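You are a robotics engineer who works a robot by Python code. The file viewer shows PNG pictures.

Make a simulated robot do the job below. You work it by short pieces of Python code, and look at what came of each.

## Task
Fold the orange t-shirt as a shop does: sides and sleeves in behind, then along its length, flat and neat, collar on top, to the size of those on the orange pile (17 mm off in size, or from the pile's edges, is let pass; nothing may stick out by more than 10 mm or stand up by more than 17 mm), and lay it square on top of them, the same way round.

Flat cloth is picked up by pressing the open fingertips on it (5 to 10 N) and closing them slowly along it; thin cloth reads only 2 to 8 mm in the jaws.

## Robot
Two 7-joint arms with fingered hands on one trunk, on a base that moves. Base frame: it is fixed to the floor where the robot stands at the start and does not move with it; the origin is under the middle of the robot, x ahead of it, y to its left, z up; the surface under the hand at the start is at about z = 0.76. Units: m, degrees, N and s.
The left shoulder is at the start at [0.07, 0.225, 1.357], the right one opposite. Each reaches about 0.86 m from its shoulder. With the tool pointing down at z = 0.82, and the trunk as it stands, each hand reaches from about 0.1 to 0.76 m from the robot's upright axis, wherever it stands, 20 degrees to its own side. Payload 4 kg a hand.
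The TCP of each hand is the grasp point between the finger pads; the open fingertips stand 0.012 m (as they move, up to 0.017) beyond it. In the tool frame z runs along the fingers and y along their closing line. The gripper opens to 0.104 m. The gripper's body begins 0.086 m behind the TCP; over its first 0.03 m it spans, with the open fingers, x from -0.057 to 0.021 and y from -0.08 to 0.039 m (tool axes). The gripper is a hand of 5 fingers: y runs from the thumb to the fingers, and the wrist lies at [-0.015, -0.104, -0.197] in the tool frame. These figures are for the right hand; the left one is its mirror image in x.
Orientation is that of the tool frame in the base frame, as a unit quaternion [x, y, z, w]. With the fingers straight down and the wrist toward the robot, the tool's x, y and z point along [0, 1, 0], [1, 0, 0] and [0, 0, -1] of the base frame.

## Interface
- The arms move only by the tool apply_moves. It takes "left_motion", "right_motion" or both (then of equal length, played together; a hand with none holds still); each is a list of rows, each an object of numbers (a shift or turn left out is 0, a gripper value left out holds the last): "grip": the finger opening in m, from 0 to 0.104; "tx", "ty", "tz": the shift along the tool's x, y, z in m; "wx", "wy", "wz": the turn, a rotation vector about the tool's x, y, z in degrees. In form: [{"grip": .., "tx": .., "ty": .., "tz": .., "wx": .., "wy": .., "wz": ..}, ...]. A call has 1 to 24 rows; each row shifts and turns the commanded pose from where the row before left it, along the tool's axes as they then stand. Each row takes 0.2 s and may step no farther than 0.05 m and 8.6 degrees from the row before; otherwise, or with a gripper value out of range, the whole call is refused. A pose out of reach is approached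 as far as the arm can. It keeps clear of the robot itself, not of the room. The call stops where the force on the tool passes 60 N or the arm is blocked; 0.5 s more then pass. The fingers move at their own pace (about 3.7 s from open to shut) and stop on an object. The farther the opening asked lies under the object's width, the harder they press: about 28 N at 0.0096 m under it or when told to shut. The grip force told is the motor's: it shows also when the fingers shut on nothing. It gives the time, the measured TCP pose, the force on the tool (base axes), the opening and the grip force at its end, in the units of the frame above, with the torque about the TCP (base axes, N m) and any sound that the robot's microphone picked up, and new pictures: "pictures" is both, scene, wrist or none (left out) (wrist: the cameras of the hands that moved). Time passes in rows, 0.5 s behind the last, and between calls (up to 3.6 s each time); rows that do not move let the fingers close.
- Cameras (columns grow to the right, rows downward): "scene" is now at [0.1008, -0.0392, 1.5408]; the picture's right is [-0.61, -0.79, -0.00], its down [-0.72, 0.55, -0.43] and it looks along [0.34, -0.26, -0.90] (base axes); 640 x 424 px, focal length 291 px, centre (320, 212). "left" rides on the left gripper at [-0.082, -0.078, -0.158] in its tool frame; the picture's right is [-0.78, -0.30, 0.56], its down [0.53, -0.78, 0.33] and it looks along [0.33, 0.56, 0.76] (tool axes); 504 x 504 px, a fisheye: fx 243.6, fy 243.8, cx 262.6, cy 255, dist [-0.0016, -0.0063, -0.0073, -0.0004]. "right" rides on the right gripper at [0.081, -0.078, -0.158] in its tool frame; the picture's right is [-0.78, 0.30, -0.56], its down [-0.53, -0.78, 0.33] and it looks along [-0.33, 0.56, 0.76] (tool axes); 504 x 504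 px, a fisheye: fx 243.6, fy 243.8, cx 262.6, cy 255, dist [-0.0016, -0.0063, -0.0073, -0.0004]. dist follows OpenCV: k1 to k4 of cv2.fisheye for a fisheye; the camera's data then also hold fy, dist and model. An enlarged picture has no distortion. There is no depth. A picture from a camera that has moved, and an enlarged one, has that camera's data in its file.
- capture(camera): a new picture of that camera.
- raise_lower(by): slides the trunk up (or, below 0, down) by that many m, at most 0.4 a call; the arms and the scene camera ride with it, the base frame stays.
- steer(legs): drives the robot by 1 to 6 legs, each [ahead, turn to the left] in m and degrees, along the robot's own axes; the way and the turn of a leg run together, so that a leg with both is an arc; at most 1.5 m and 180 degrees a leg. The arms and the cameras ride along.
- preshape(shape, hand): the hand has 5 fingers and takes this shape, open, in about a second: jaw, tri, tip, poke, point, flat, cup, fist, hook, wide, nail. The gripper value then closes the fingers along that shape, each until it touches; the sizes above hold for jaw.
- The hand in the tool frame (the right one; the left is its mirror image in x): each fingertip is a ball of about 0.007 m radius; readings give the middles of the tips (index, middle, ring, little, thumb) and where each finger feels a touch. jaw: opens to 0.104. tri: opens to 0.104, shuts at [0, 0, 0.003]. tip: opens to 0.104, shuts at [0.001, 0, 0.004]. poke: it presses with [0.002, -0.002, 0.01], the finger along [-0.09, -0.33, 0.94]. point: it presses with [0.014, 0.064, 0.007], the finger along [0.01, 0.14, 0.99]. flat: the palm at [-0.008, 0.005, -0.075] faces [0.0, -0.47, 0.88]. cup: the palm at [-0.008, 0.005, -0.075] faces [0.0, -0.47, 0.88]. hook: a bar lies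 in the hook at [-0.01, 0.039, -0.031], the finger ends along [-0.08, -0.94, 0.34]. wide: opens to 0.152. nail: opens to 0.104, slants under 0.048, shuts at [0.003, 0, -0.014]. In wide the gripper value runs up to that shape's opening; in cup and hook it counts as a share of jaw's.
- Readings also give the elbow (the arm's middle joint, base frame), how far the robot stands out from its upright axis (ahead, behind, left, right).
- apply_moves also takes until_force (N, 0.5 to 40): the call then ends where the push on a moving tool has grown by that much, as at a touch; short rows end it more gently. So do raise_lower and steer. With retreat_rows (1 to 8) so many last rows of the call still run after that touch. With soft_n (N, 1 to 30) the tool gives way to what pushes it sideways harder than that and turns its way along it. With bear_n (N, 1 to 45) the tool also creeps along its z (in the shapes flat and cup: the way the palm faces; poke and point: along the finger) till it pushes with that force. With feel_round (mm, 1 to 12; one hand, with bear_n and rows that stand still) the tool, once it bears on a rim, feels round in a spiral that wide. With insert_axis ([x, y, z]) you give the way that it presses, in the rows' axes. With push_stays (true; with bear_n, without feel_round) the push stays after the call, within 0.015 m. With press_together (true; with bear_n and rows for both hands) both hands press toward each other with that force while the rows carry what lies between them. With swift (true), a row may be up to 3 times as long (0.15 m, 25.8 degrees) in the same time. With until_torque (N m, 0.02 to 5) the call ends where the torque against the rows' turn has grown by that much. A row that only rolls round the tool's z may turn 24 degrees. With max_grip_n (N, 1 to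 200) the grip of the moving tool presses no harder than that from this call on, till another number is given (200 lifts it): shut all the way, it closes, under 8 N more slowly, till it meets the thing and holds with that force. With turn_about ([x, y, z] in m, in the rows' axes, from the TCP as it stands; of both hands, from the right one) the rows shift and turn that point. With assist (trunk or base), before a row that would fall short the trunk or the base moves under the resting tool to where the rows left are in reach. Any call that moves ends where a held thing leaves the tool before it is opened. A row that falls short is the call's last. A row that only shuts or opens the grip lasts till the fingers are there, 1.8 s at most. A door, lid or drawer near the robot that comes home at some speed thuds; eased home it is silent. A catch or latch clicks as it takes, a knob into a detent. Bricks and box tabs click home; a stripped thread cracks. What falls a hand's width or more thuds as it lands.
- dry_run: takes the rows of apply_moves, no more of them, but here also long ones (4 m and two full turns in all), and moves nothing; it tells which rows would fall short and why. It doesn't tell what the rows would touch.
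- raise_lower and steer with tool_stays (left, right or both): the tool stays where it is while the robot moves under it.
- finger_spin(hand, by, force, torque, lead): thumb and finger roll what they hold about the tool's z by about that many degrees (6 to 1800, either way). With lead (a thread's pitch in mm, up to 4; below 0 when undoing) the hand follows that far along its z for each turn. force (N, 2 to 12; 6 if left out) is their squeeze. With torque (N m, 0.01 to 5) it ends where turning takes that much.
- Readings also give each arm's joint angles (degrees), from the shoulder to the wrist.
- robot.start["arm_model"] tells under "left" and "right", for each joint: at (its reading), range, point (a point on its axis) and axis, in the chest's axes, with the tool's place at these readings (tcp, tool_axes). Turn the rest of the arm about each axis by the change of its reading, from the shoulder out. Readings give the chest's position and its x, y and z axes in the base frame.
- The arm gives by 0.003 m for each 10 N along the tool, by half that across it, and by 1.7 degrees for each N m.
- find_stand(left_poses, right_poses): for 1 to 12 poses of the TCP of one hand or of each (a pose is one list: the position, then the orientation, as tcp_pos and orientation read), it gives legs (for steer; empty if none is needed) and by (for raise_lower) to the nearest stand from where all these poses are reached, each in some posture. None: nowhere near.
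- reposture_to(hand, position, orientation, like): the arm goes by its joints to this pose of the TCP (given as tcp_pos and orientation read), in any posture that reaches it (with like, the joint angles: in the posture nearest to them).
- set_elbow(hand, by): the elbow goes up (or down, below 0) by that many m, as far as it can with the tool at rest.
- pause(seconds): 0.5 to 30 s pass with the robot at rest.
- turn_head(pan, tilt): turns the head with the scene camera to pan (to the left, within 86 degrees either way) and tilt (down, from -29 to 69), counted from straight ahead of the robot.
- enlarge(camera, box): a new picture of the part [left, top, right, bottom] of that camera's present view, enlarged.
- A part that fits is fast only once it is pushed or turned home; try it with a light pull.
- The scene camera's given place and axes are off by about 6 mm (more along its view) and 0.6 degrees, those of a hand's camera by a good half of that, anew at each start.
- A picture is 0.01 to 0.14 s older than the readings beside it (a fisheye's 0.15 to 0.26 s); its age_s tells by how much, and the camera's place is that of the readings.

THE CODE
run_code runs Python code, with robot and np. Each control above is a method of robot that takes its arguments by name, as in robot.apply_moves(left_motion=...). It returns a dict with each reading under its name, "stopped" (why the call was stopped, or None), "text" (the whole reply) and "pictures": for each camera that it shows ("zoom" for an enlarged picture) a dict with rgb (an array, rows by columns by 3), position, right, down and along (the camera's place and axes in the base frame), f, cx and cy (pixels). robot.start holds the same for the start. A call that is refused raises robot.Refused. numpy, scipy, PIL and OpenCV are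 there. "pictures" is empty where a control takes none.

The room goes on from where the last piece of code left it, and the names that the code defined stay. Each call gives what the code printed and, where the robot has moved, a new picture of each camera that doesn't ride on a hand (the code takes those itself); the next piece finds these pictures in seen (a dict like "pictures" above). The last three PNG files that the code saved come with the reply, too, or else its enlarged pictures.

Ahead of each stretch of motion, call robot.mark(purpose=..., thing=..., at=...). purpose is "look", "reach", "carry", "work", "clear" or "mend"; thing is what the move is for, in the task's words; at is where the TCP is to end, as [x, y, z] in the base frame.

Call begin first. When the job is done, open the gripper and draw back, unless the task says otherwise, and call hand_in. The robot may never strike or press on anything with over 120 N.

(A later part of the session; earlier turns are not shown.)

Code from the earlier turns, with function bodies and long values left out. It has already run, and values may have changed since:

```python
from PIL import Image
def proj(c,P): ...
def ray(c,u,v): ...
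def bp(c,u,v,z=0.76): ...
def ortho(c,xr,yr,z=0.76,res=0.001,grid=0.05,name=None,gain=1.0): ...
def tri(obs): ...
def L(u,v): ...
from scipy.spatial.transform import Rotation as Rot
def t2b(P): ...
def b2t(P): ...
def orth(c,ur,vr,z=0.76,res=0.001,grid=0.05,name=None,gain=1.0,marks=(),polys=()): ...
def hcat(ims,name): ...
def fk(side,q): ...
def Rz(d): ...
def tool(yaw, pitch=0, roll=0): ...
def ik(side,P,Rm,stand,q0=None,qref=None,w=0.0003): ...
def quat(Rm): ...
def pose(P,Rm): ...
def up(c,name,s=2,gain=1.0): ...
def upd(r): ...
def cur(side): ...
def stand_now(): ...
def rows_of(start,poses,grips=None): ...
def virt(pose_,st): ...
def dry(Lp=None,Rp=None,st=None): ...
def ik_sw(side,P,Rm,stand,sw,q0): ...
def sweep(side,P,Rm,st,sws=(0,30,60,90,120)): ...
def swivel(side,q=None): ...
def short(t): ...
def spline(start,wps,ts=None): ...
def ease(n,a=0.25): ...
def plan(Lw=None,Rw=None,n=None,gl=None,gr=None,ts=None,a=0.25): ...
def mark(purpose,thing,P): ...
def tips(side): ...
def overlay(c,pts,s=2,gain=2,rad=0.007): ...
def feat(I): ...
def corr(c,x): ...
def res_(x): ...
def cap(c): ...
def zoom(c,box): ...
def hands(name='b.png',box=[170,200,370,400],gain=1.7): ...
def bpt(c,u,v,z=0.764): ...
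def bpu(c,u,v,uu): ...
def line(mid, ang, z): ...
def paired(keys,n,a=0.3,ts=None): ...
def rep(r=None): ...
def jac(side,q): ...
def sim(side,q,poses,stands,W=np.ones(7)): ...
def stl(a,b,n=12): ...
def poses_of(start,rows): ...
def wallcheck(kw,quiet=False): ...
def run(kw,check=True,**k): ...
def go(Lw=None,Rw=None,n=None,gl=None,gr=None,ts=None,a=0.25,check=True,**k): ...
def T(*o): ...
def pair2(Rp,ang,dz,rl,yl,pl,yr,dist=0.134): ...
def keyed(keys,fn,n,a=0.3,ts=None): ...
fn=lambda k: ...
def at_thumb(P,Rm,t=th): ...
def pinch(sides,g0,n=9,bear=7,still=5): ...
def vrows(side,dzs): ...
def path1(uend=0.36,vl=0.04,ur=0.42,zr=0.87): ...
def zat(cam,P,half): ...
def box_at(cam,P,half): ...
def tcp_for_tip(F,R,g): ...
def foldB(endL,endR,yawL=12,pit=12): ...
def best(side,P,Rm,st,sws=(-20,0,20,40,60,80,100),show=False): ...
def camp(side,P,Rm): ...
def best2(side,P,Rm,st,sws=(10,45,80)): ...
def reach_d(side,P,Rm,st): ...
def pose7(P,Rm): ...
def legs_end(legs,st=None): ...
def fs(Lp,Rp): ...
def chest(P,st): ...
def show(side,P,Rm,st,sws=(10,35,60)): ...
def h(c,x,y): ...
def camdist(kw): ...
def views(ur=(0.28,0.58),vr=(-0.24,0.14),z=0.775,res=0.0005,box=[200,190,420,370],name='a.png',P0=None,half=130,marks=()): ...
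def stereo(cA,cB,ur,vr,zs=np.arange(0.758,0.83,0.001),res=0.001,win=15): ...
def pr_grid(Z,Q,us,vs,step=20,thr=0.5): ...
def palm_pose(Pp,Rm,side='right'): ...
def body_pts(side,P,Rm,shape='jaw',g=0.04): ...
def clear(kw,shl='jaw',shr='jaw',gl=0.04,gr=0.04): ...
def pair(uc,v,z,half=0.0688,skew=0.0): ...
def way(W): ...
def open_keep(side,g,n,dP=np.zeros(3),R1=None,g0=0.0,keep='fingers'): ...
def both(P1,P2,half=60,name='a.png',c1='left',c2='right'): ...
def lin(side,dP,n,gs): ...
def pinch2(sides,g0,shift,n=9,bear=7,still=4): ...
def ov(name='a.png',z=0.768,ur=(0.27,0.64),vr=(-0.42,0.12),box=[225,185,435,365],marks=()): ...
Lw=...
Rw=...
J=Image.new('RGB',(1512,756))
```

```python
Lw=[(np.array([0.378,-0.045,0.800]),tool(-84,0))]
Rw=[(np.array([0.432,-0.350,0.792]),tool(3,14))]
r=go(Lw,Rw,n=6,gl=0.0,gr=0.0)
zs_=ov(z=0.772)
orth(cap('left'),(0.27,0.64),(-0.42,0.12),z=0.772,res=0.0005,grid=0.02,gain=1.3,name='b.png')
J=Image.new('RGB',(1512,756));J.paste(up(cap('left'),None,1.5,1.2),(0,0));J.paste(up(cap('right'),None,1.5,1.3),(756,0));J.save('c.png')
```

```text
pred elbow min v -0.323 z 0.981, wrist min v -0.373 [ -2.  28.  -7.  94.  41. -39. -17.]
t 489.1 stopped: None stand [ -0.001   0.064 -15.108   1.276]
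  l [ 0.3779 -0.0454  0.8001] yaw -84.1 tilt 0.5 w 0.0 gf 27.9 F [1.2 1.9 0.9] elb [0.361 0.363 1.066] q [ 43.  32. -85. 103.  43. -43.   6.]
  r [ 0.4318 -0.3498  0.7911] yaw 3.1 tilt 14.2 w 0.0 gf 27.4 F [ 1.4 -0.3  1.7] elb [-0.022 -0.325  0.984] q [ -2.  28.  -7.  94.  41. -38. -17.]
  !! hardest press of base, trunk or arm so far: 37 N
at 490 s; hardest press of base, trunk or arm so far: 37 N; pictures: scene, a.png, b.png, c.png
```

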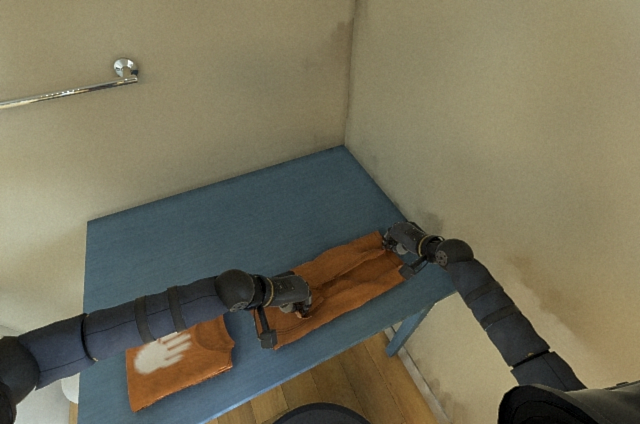

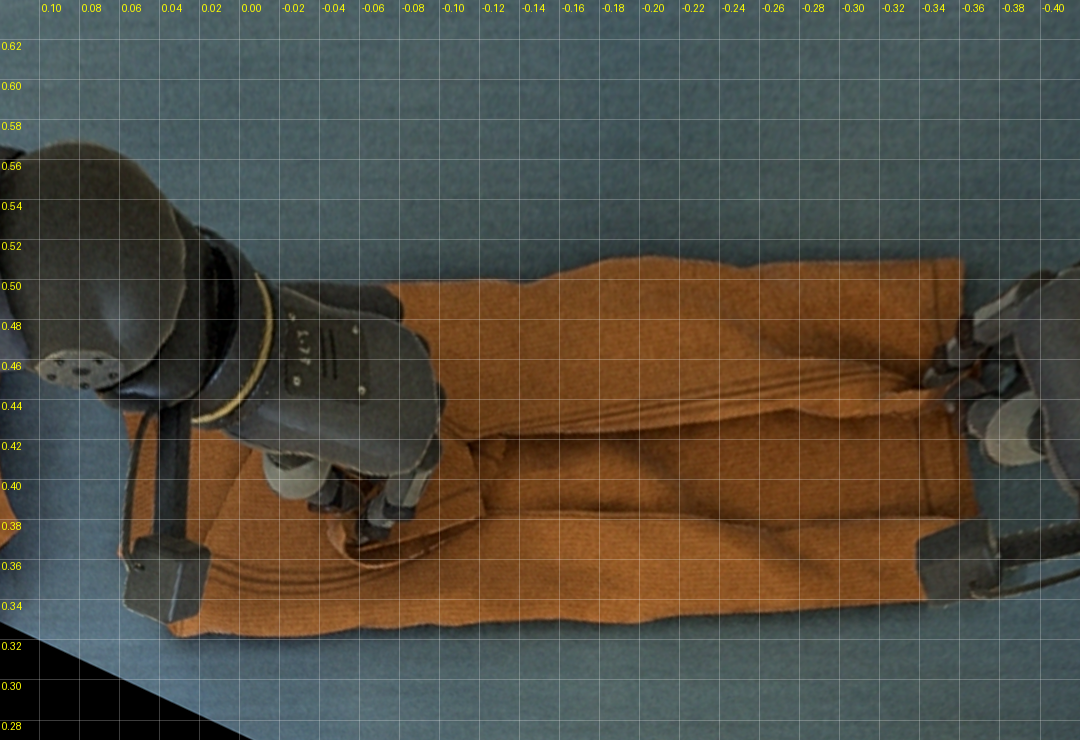

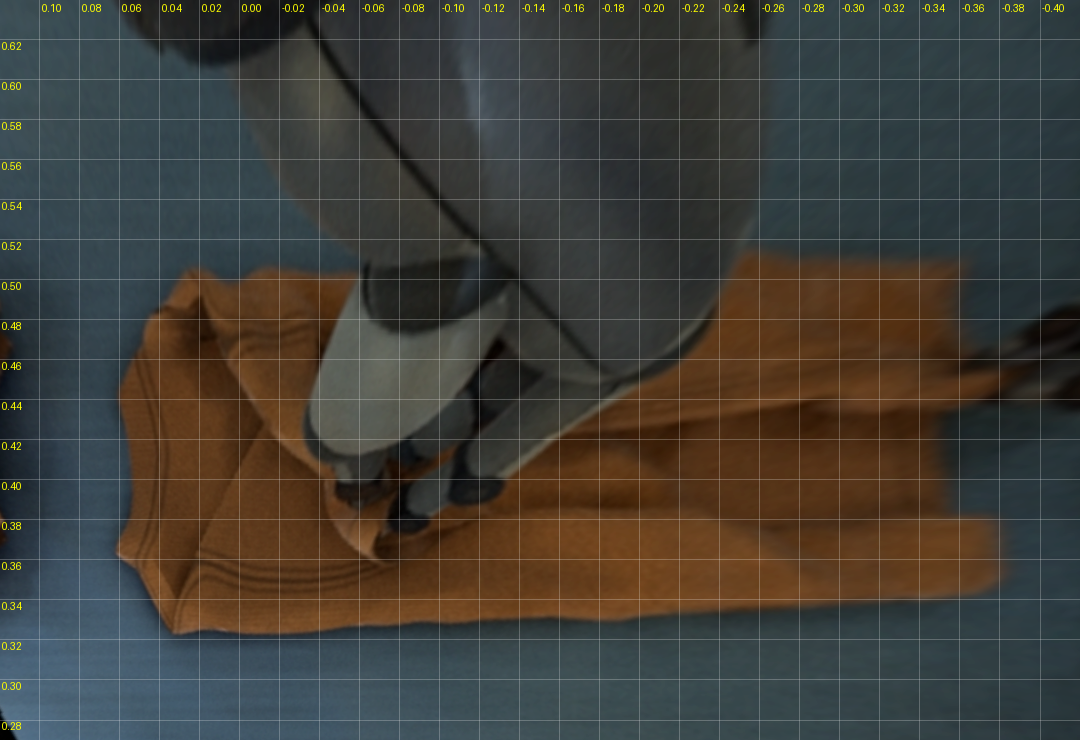

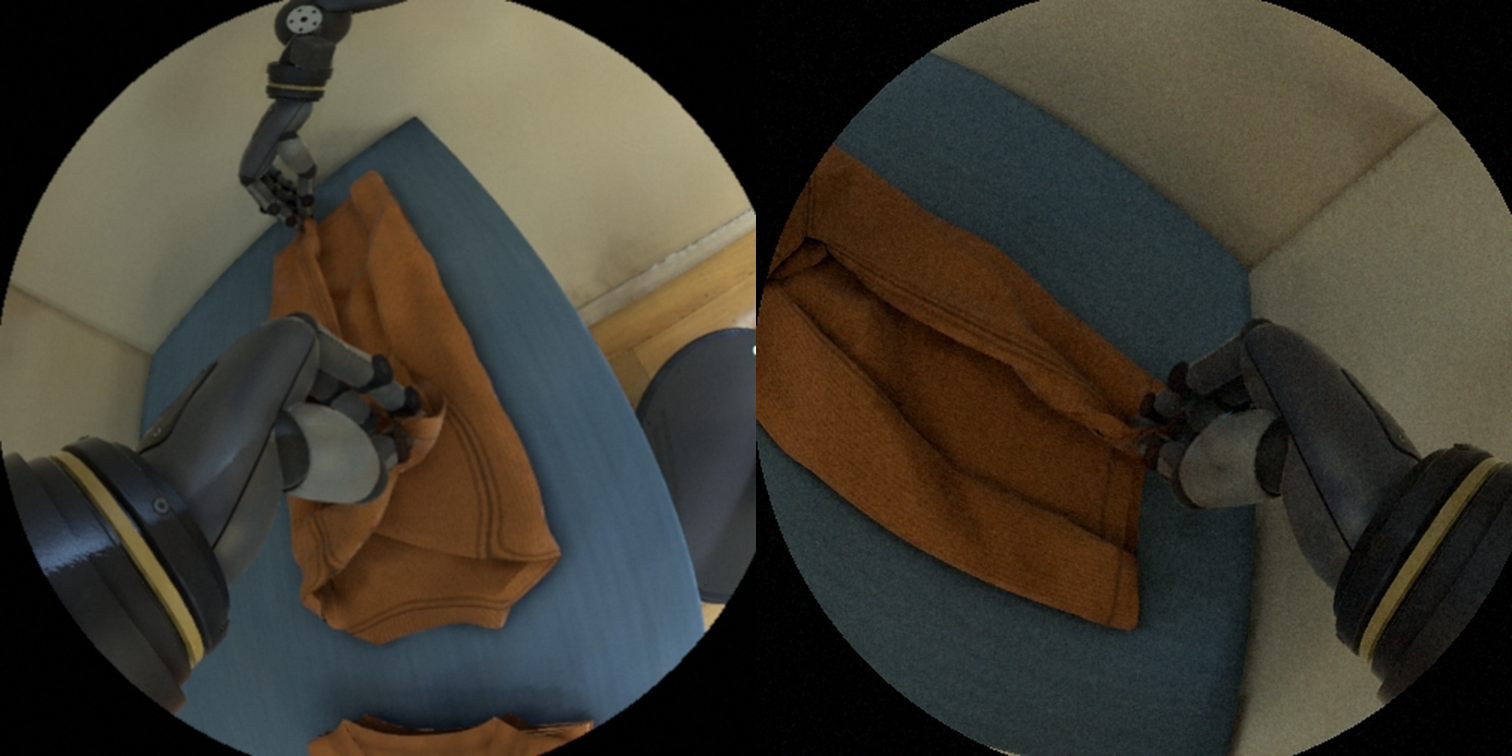

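```python
P1=np.array([0.46,-0.22,0.775]);zr=zat('right',P1,110);zs2=zat('scene',P1,40)
Z,Q,us,vs=stereo(zs2,zr,(0.32,0.53),(-0.37,-0.09),win=13);pr_grid(Z,Q,us,vs,step=14,thr=0.5)
up(zr,'a.png',2,1.7);up(zs2,'b.png',2,1.3)
up(zat('left',np.array([0.45,0.02,0.775]),70),'c.png',2,1.4)
```

```text
u\v -0.10 -0.11 -0.13 -0.14 -0.15 -0.17 -0.18 -0.20 -0.21 -0.22 -0.24 -0.25 -0.27 -0.28 -0.29 -0.31 -0.32 -0.34 -0.35 -0.36
 0.523     .     .     .     .     .     .     .     .    -1     .    18    15     .    50    51     .     .    67     .     .
 0.509     .     .     .     .    16    16    17    19    20    21    21     .    13    12    12    11    10     9     8     .
 0.495    19    19    19    19    17    16     .    51     .    22    22     .     .     .     .    14     .     .    -1     .
 0.481     .     .     .     .     .     .     .    62     .     .    24     .     .     .    16    10    11    48    35    39
 0.467     .     .     .     .     .     .     .     .     .     .    31    23    23     .     .     .    16    15     .    55
 0.453     .     .     .     .     .     .     .     .     .     .     .    28    29    29    25    25    25    67     .     .
 0.439     .     .     .     .     .    19    20    20    22    24    26    28    30    30    13    28    31    49    50     .
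 0.425    55    15    15    10     9     8     9    10    13    15    18    21    24    15    15    20    20    19    28     .
 0.411     .    15    15     8    11    10     9    13     5     6     .     .     .     .     .     .     .     .     .    53
 0.397    15    19    15     7     0    -2     4     6     4    -2    10     4    -2     .     .     3     .     .    68    58
 0.383    18    21    25     .    10     7     6    11     6    19    23     6    15     .     .     .     .     .     .    66
 0.369    20    23    27    31    34     .    23    20    20    21    30    29     .     .     .     .     .     .     .    69
 0.355     .    26    30    33    37    41    44     .    48    47    67     .     .     .     .     .     .     .     .     .
 0.341     .     .     .    36    39    43    47    50    55     .     .     .     .     .     .     .     .     .     .     .
 0.327     .     .     .     .    41    45    49    53    56    59     .     .     .     .     .     .     .     .     .     .
at 490 s; hardest press of base, trunk or arm so far: 37 N; pictures: a.png, b.png, c.png
```

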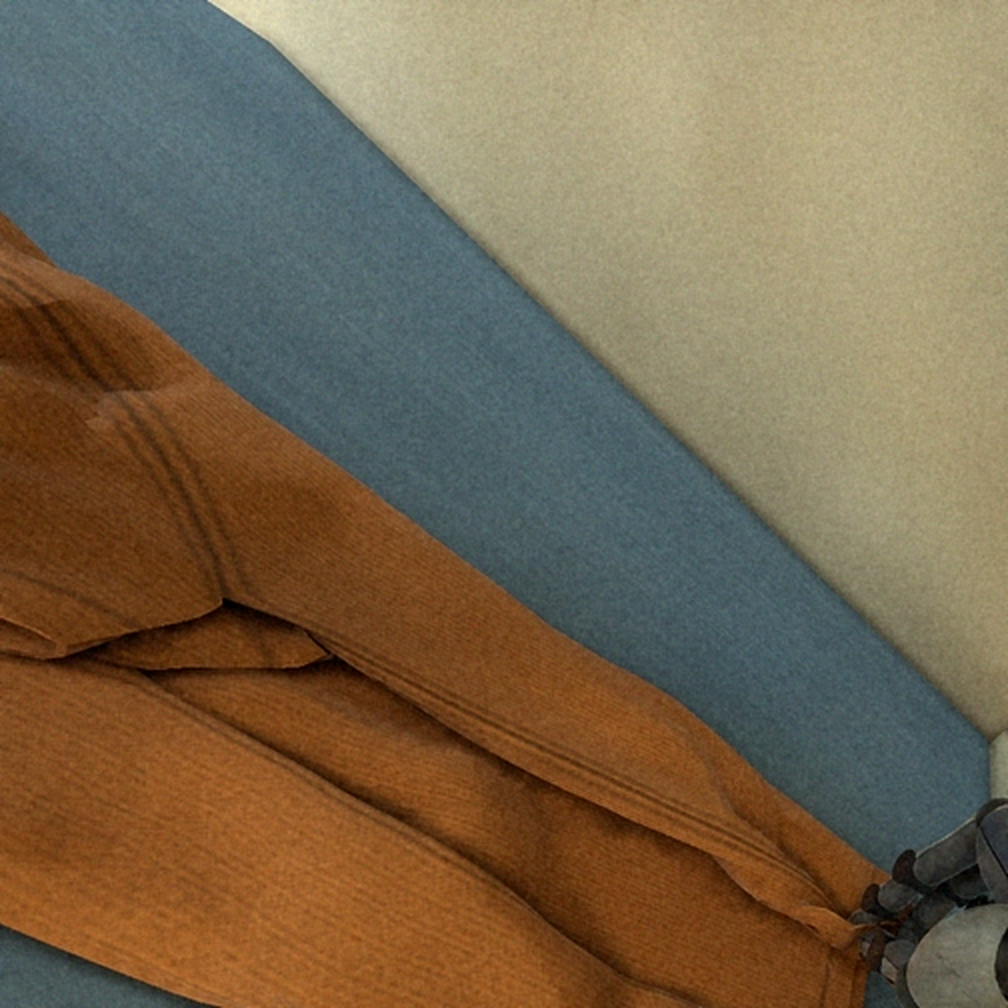

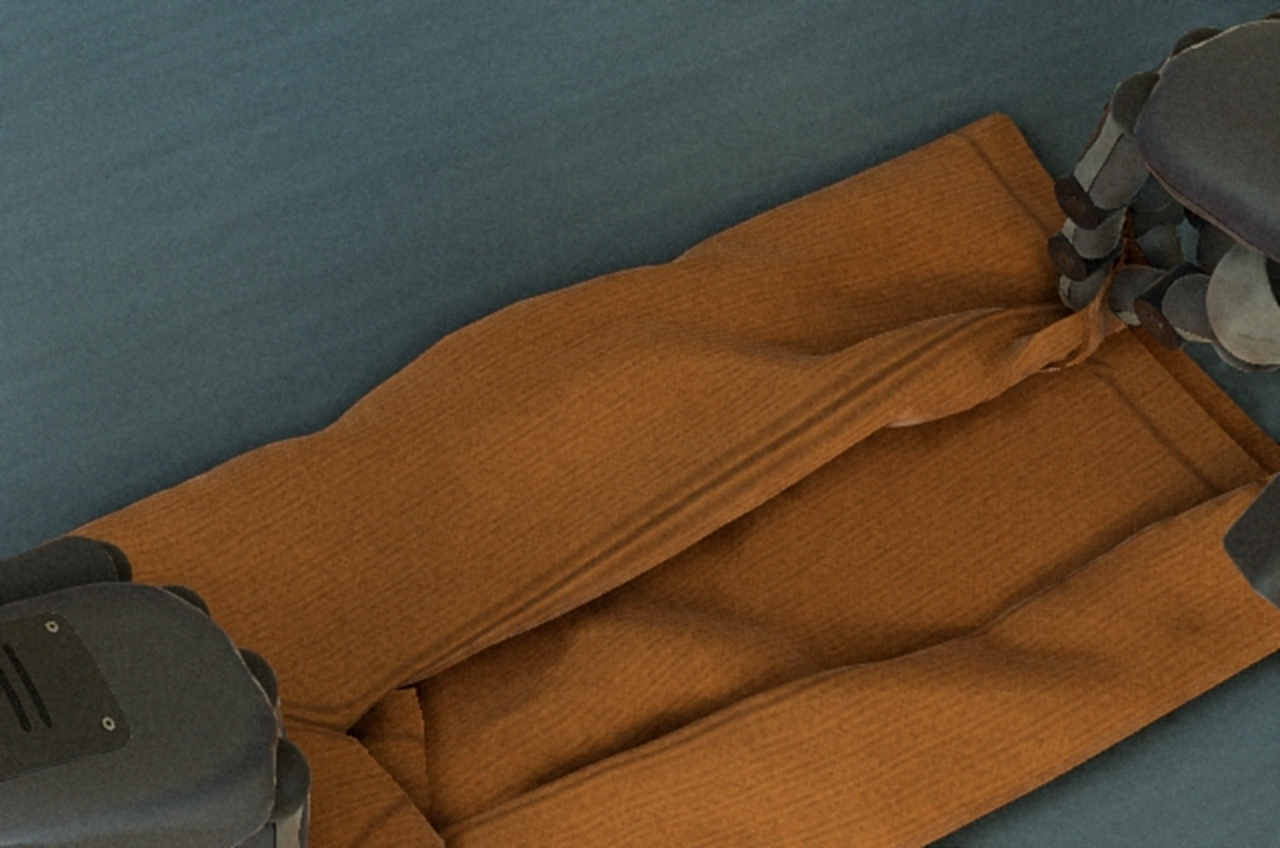

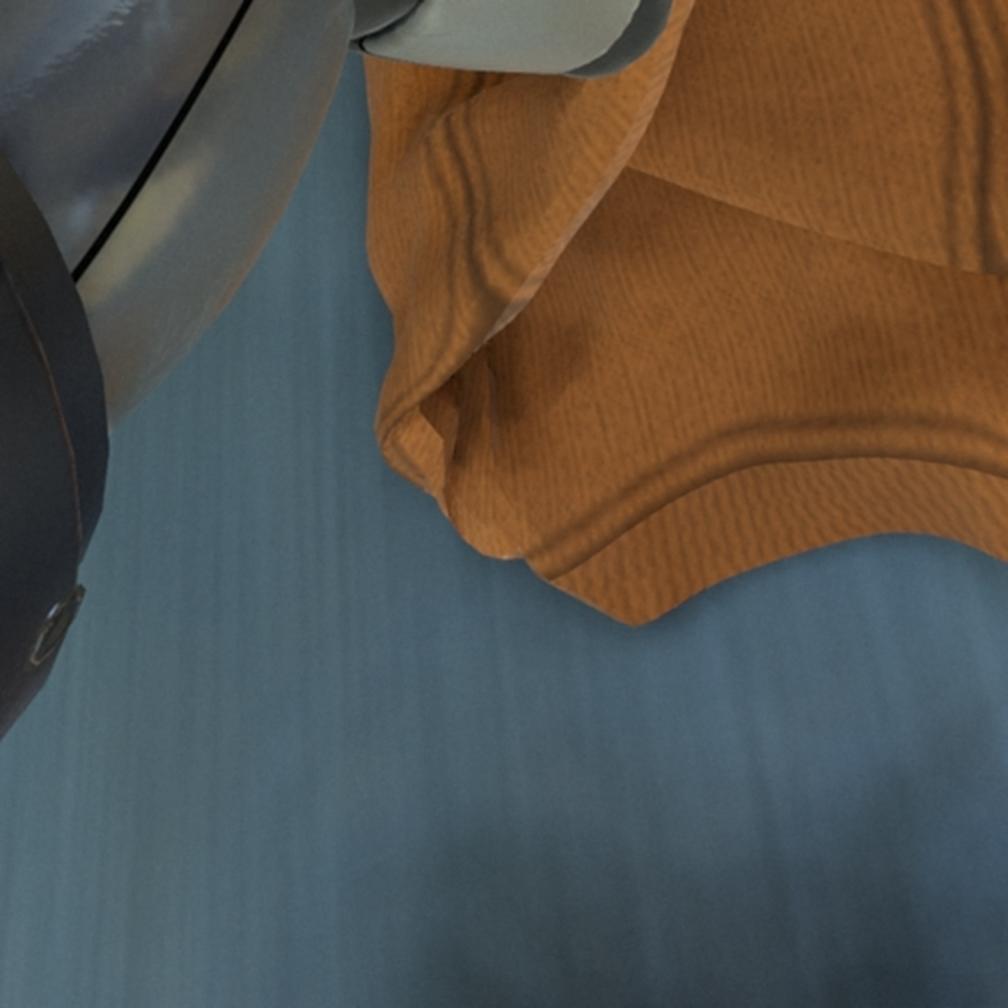

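```python
views(ur=(0.28,0.60),vr=(-0.42,0.12),box=[225,185,435,365])
```

```text
at 490 s; hardest press of base, trunk or arm so far: 37 N; pictures: a.png, c.png
```

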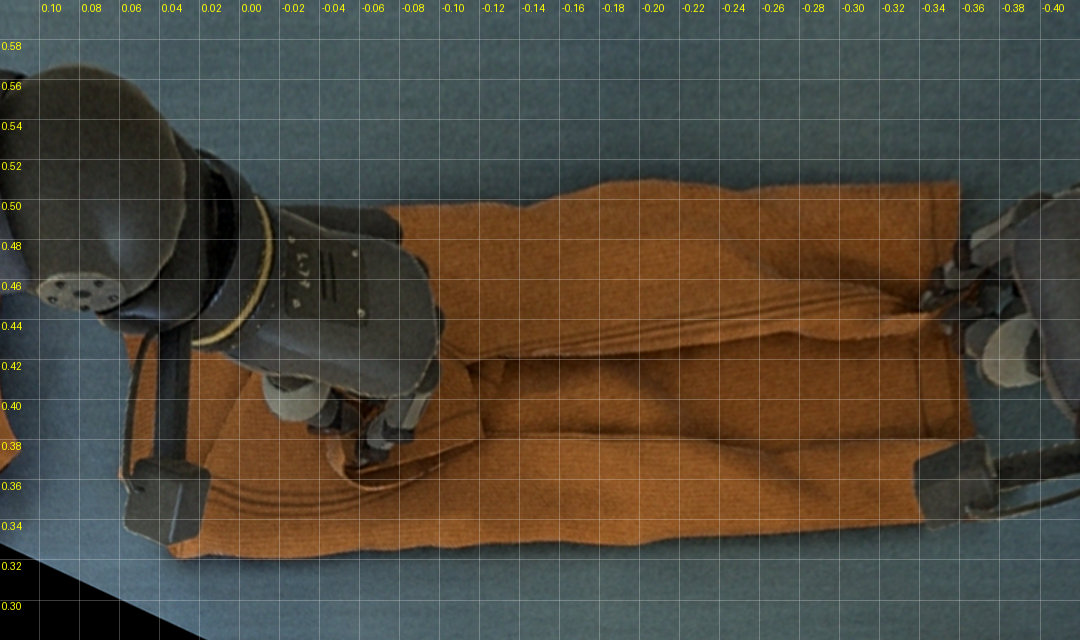

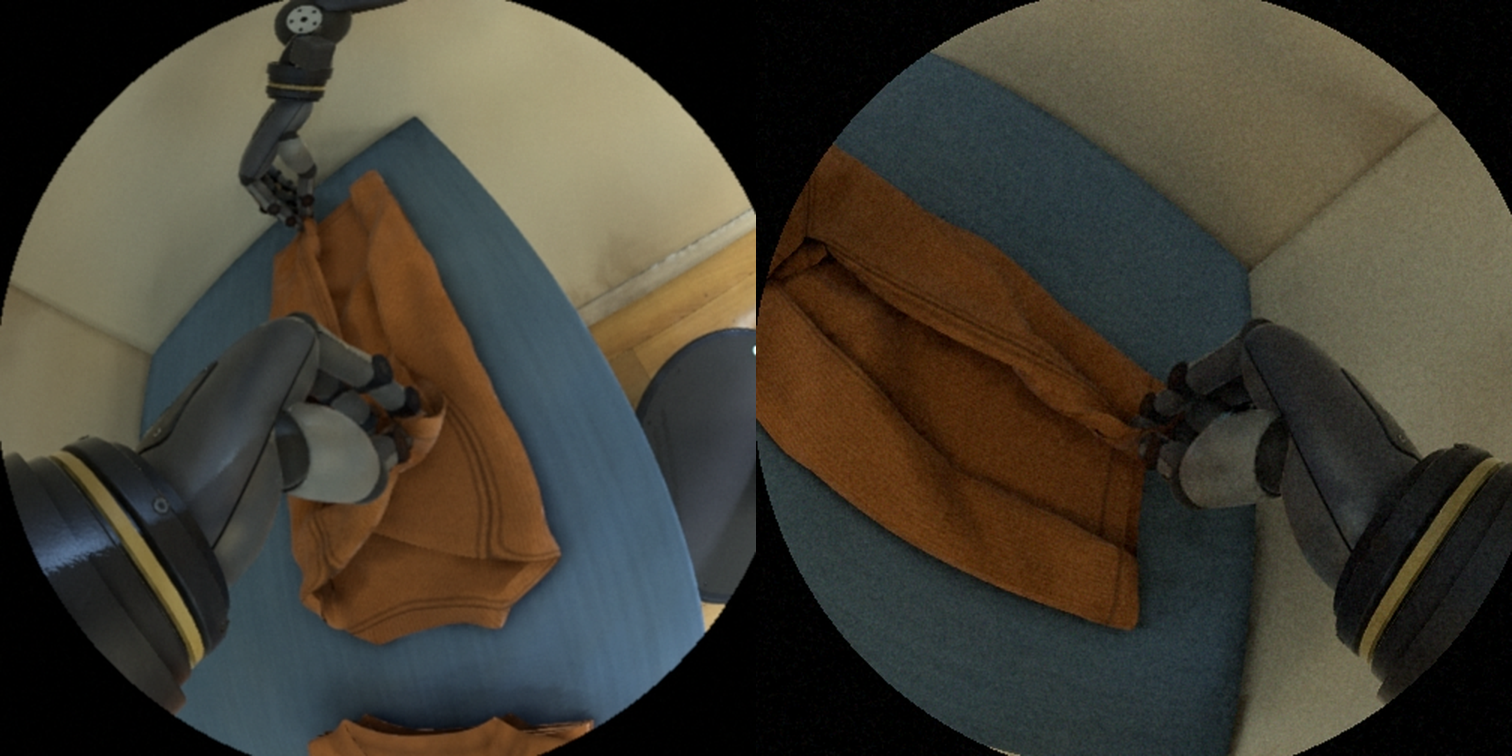

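```python
rep()
print(np.round(tips('left'),3));print(np.round(tips('right'),3))
both(cur('left')[0],cur('right')[0],half=80)
```

```text
  l [ 0.3779 -0.0454  0.8001] yaw -84.1 tilt 0.5 w 0.0 gf 27.9 F [1.2 1.9 0.9] elb [0.361 0.363 1.066] q [ 43.  32. -85. 103.  43. -43.   6.]
  r [ 0.4318 -0.3498  0.7911] yaw 3.1 tilt 14.2 w 0.0 gf 27.4 F [ 1.4 -0.3  1.7] elb [-0.022 -0.325  0.984] q [ -2.  28.  -7.  94.  41. -38. -17.]
[[ 0.368 -0.056  0.796]
 [ 0.391 -0.052  0.796]
 [ 0.406 -0.044  0.799]
 [ 0.42  -0.045  0.812]
 [ 0.378 -0.05   0.802]]
[[ 0.443 -0.341  0.789]
 [ 0.438 -0.362  0.789]
 [ 0.434 -0.378  0.791]
 [ 0.434 -0.391  0.803]
 [ 0.434 -0.348  0.792]]
at 490 s; hardest press of base, trunk or arm so far: 37 N; pictures: a.png
```

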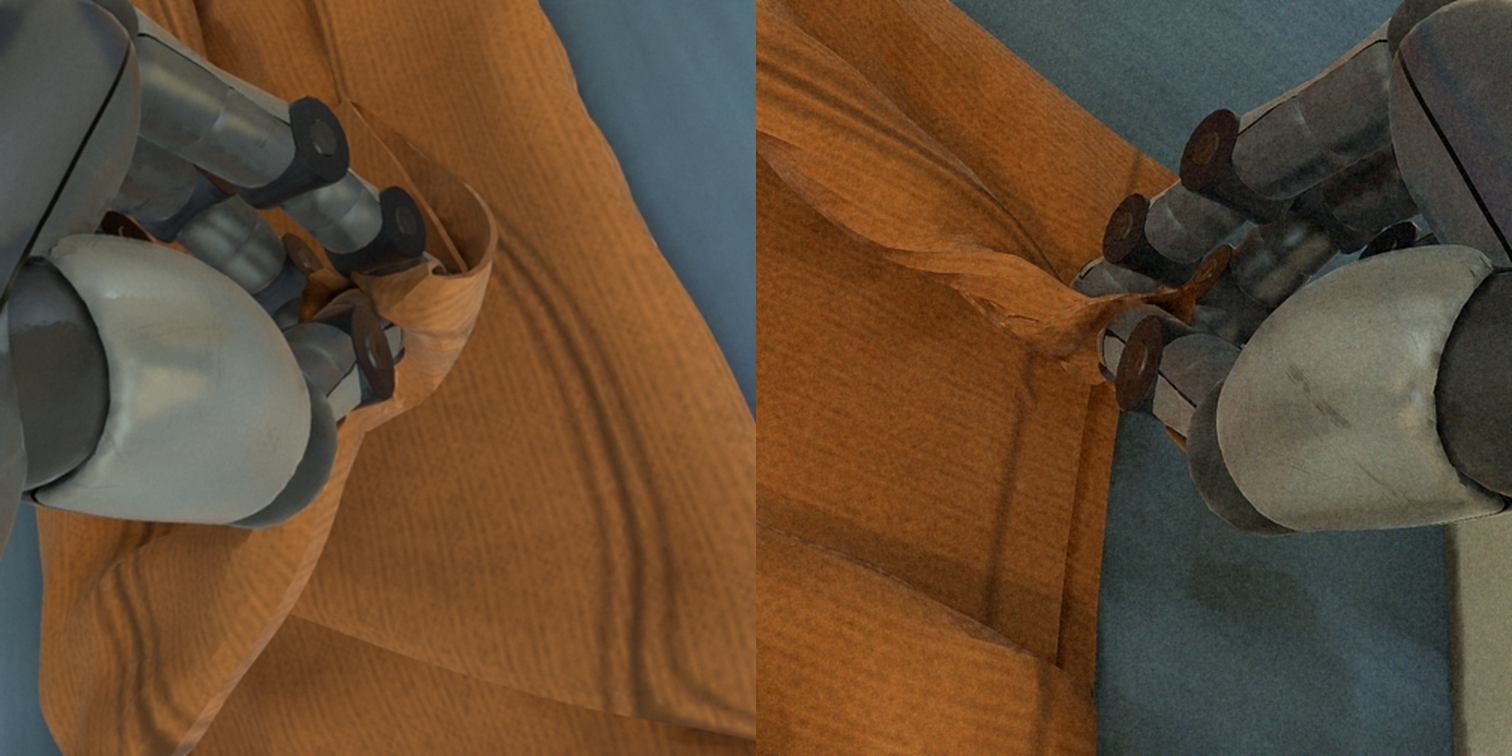

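```python
PL,RL=cur('left');PR,RR=cur('right')
mark('clear','orange t-shirt, far side fold',PR+np.array([-0.04,0,0.04]))
def open_keep2(side,start,g,n,dP=np.zeros(3),R1=None,g0=0.0,keep='fingers'):
    P,Rm=start;R1=Rm if R1 is None else R1;sg=1 if keep=='fingers' else -1
    F=P+Rm@np.array([0,sg*(g0/2+0.007),0.004]);ps=[];gs=[]
    for k in range(1,n+1):
        s=k/n;Rk=(Rot.from_matrix(Rm)*Rot.from_rotvec(s*(Rot.from_matrix(Rm).inv()*Rot.from_matrix(R1)).as_rotvec())).as_matrix()
        gk=g0+(g-g0)*s;ps.append((F+np.array(dP)*s-Rk@np.array([0,sg*(gk/2+0.007),0.004]),Rk));gs.append(float(gk))
    return ps,gs
l0=[(PL+np.array([0,0,-0.004]),RL),(PL+np.array([0,0,-0.008]),RL)]
r0=[(PR+np.array([0,0,-0.003]),RR),(PR+np.array([0,0,-0.006]),RR)]
lp,lg=open_keep2('left',l0[-1],0.034,7,R1=tool(-84,-3))
rp,rg=open_keep2('right',r0[-1],0.036,7,R1=tool(3,3))
kw=dict(left_motion=rows_of(cur('left'),l0+lp,[None,None]+lg),right_motion=rows_of(cur('right'),r0+rp,[None,None]+rg))
r=run(kw)
print(np.round(tips('left'),3));print(np.round(tips('right'),3))
both(cur('left')[0],cur('right')[0],half=80)
```

```text
pred elbow min v -0.331 z 0.984, wrist min v -0.373 [  1.  29.  -8.  95.  36. -52. -11.]
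t 492.0 stopped: None stand [ -0.001   0.064 -15.108   1.276]
  l [ 0.3761 -0.0287  0.7934] yaw -84.0 tilt 3.3 w 0.0342 gf 0.1 F [0.4 1.3 1.3] elb [0.363 0.367 1.071] q [ 44.  33. -87. 104.  43. -45.   7.]
  r [ 0.4141 -0.3508  0.786 ] yaw 2.6 tilt 2.8 w 0.0364 gf 0.0 F [ 0.3 -0.1  0.5] elb [-0.007 -0.33   0.986] q [  1.  29.  -8.  95.  35. -52. -10.]
  !! hardest press of base, trunk or arm so far: 37 N
[[ 0.373 -0.053  0.789]
 [ 0.389 -0.051  0.789]
 [ 0.407 -0.051  0.79 ]
 [ 0.422 -0.05   0.804]
 [ 0.373 -0.004  0.792]]
[[ 0.439 -0.343  0.783]
 [ 0.44  -0.361  0.783]
 [ 0.441 -0.377  0.787]
 [ 0.443 -0.392  0.8  ]
 [ 0.388 -0.352  0.781]]
at 492 s; hardest press of base, trunk or arm so far: 37 N; pictures: scene, a.png
```

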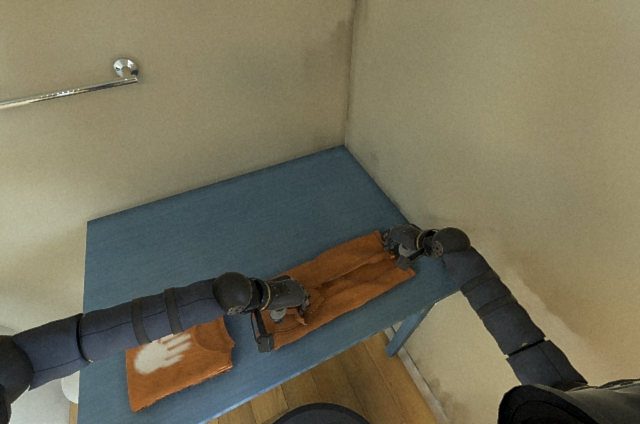

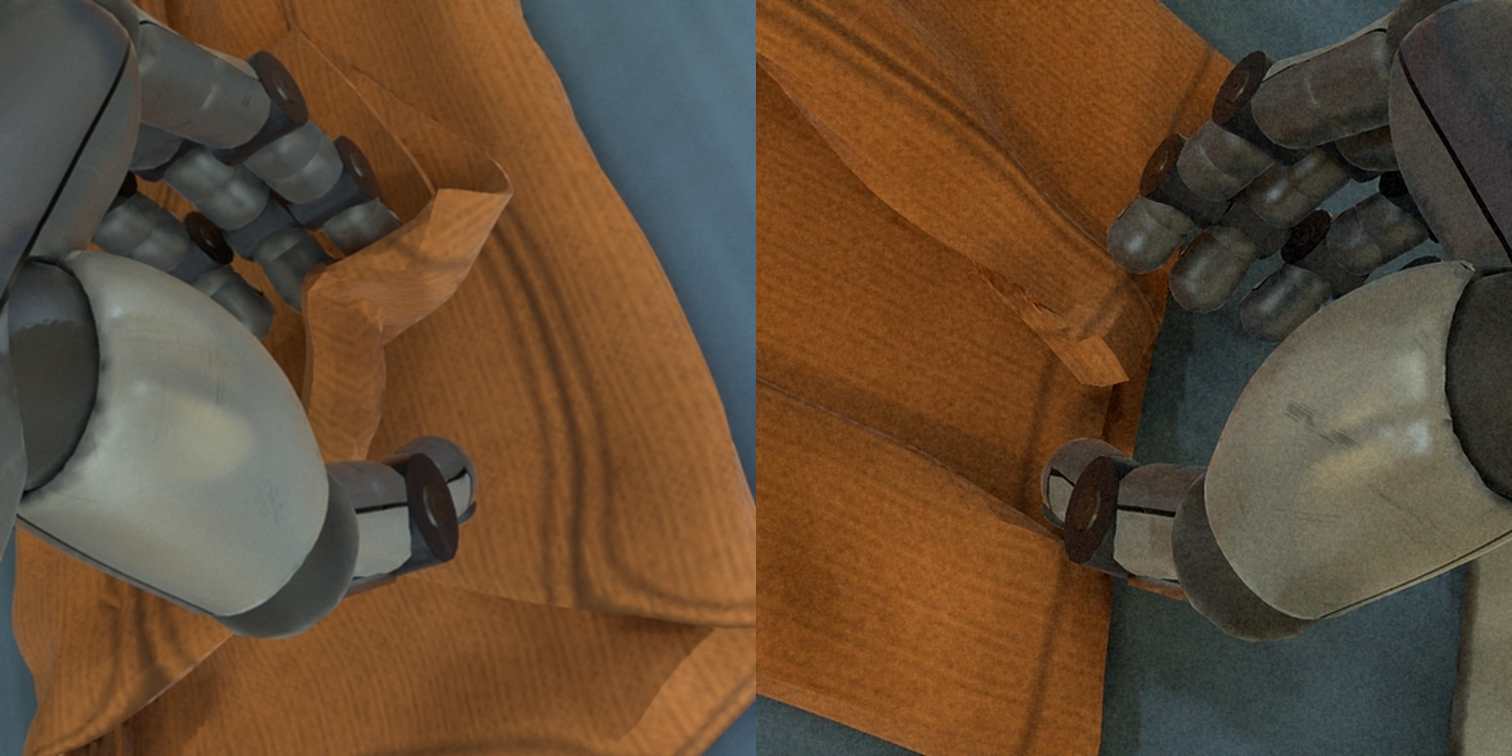

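```python
PL,RL=cur('left');PR,RR=cur('right')
mark('clear','orange t-shirt, sleeve edge',PL+np.array([-0.012,0.055,0.05]))
Lw=[(PL+np.array([-0.005,0.022,-0.001]),RL),(PL+np.array([-0.01,0.044,0.003]),RL),(PL+np.array([-0.012,0.055,0.05]),tool(-84,0))]
Rw=[(PR+np.array([-0.012,0.001,0.001]),RR),(PR+np.array([-0.025,0.004,0.008]),RR),(PR+np.array([-0.032,0.015,0.06]),tool(-3,3))]
r=go(Lw,Rw,n=9,ts=[0,0.33,0.63,1])
cs=views(ur=(0.28,0.60),vr=(-0.42,0.12),box=[225,185,435,365])
```

```text
pred elbow min v -0.331 z 0.986, wrist min v -0.370 [ -5.  29.  -3. 112.  29. -63.   1.]
t 494.2 stopped: None stand [ -0.001   0.064 -15.108   1.276]
  l [0.3639 0.0263 0.8433] yaw -84.0 tilt 0.2 w 0.0342 gf 0.1 F [0.5 1.8 1.4] elb [0.348 0.437 1.104] q [ 44.  46. -85. 118.  44. -44.   8.]
  r [ 0.3823 -0.3361  0.8461] yaw -2.8 tilt 3.0 w 0.0367 gf 0.1 F [-0.4 -0.4 -1.5] elb [-0.039 -0.322  0.986] q [ -5.  29.  -2. 112.  29. -63.   0.]
  !! hardest press of base, trunk or arm so far: 37 N
at 494 s; hardest press of base, trunk or arm so far: 37 N; pictures: scene, a.png, c.png
```

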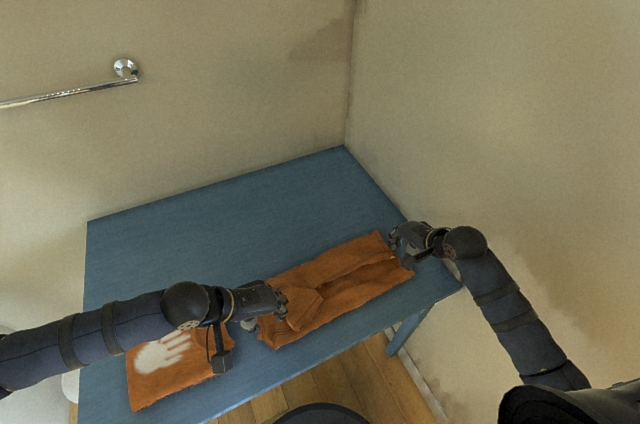

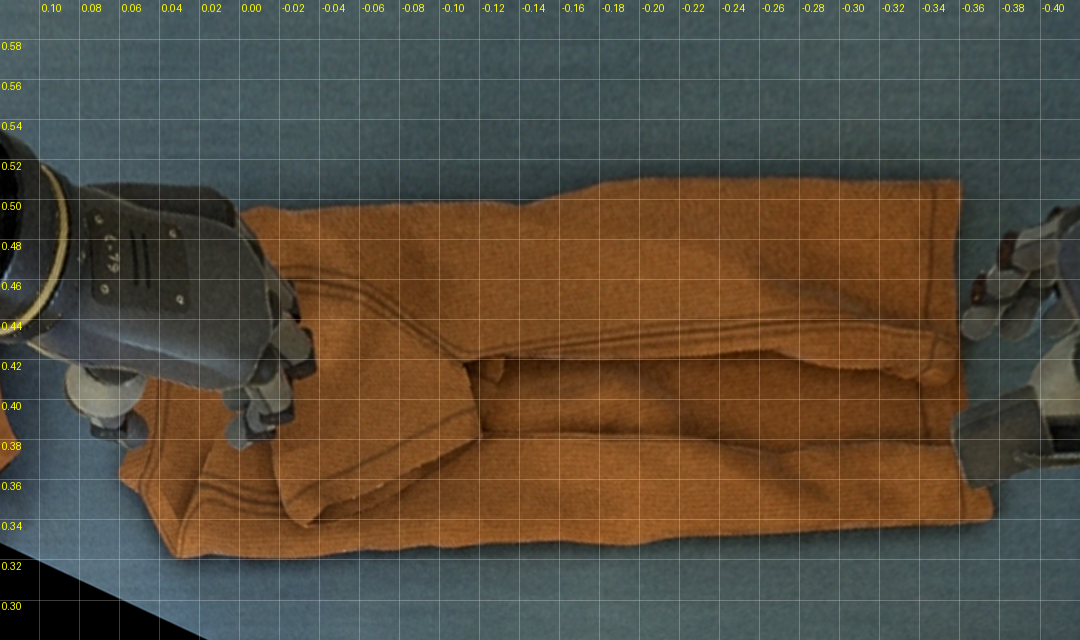

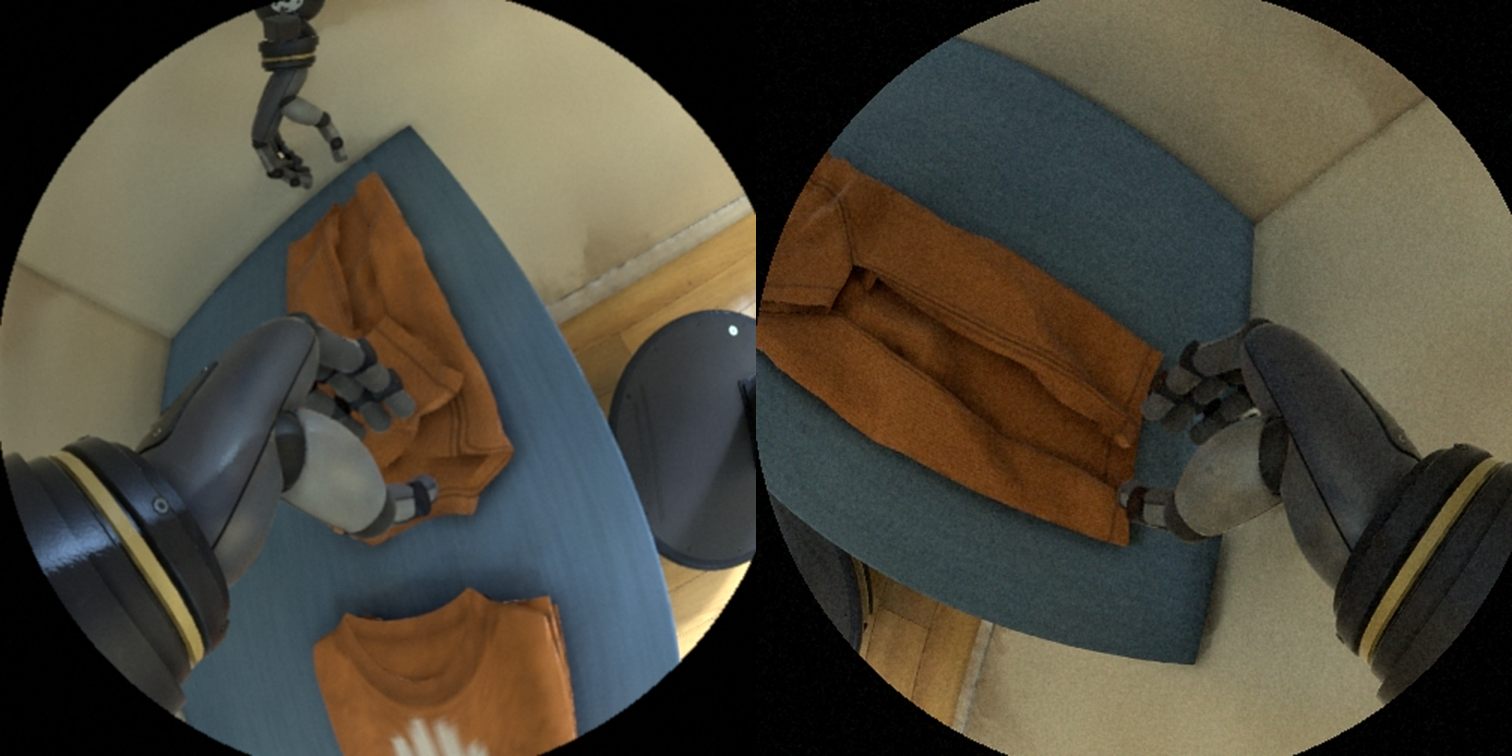

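```python
cS=zoom('scene',[270,215,420,330]);cR=zat('right',np.array([0.43,-0.2,0.775]),110);cL=zat('left',np.array([0.43,-0.2,0.775]),60)
Z,Q,us,vs=stereo(cS,cR,(0.31,0.53),(-0.39,-0.07));pr_grid(Z,Q,us,vs,step=14)
up(cR,'a.png',2,1.5);up(cL,'b.png',2,1.35);up(cS,'c.png',2,1.25)
```

```text
u\v -0.08 -0.09 -0.11 -0.12 -0.13 -0.15 -0.16 -0.18 -0.19 -0.20 -0.22 -0.23 -0.25 -0.26 -0.27 -0.29 -0.30 -0.32 -0.33 -0.34 -0.36 -0.37 -0.39
 0.523     .     .     .     .     .     .     .     .     .     .     .     .     .     .     .     .     .     .     .     .     .     .     .
 0.509     .     .     .     .     .     .    24    24    26    26    25    26    26    26    27    27    27    25    23    22    21     .     .
 0.495    32    32    32    31    34    27    25    24    27    27    26    28    27    27    27    28    28    26    24     .     .     .     .
 0.481    33    32    33    31    34     .     .     .     .    65     .     .     .     .     .     .     .     .     .     .     .     .    44
 0.467     .     .     .     .     .     .     .     .     .     .     .     .     .     .     .     .     .     .     .     .    -2     .     .
 0.453    16     .     .     .     .     .     .     .     .     .     .     .     .     .     .     .     .     .     .     .     .     .     .
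 0.439    14    12     .     .     .     .     .     .     .    30    32    33    34    37    41    41    41    37     .     .     .     .     .
 0.425    13    12     .     .    36    36    35    33    32    32    32    32    34    38    41    39    39    41    34     .     .     .     .
 0.411     .     .    17     .    13     .    42    38    34    32    31    32    33    40     .    45    38    32     .     .    69     .     .
 0.397     .     .     .    18    11    18    41    42    40    21    -1    -2    -2    69    64    47    40    33    50    -2     .     .     .
 0.383    23    25    26    17     .     .    47    54     .    40    -2    -2    -2    69    68    31    35    25     1    -2    -2     .     .
 0.369    24    26    26    16    19     .     .     .     .     .    15    14     2     .    66    63    52    28     0     5    -2     .     .
 0.355    23    19    18    23     .     .     .     .    55     .     .     .     .    13    69    69    60     6     2    13     .     .     .
 0.341     6    -2    -2    -2    -2    -2    -1    -1    -2    -2    -2    -2    -1    -1     0     1     2     2    42    27    13     1     .
 0.327     8     .     .    -2    -2    -2    -1    -2    -2    -2    -2    -2    -1    -1     .     .    69    60    45    31    18     9     .
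 0.313    11    15    18     .    -2     .    -1     .     .     .     .    -2     .     .     .     .     .    63     .     .     .     .     .
at 494 s; hardest press of base, trunk or arm so far: 37 N; pictures: a.png, b.png, c.png
```

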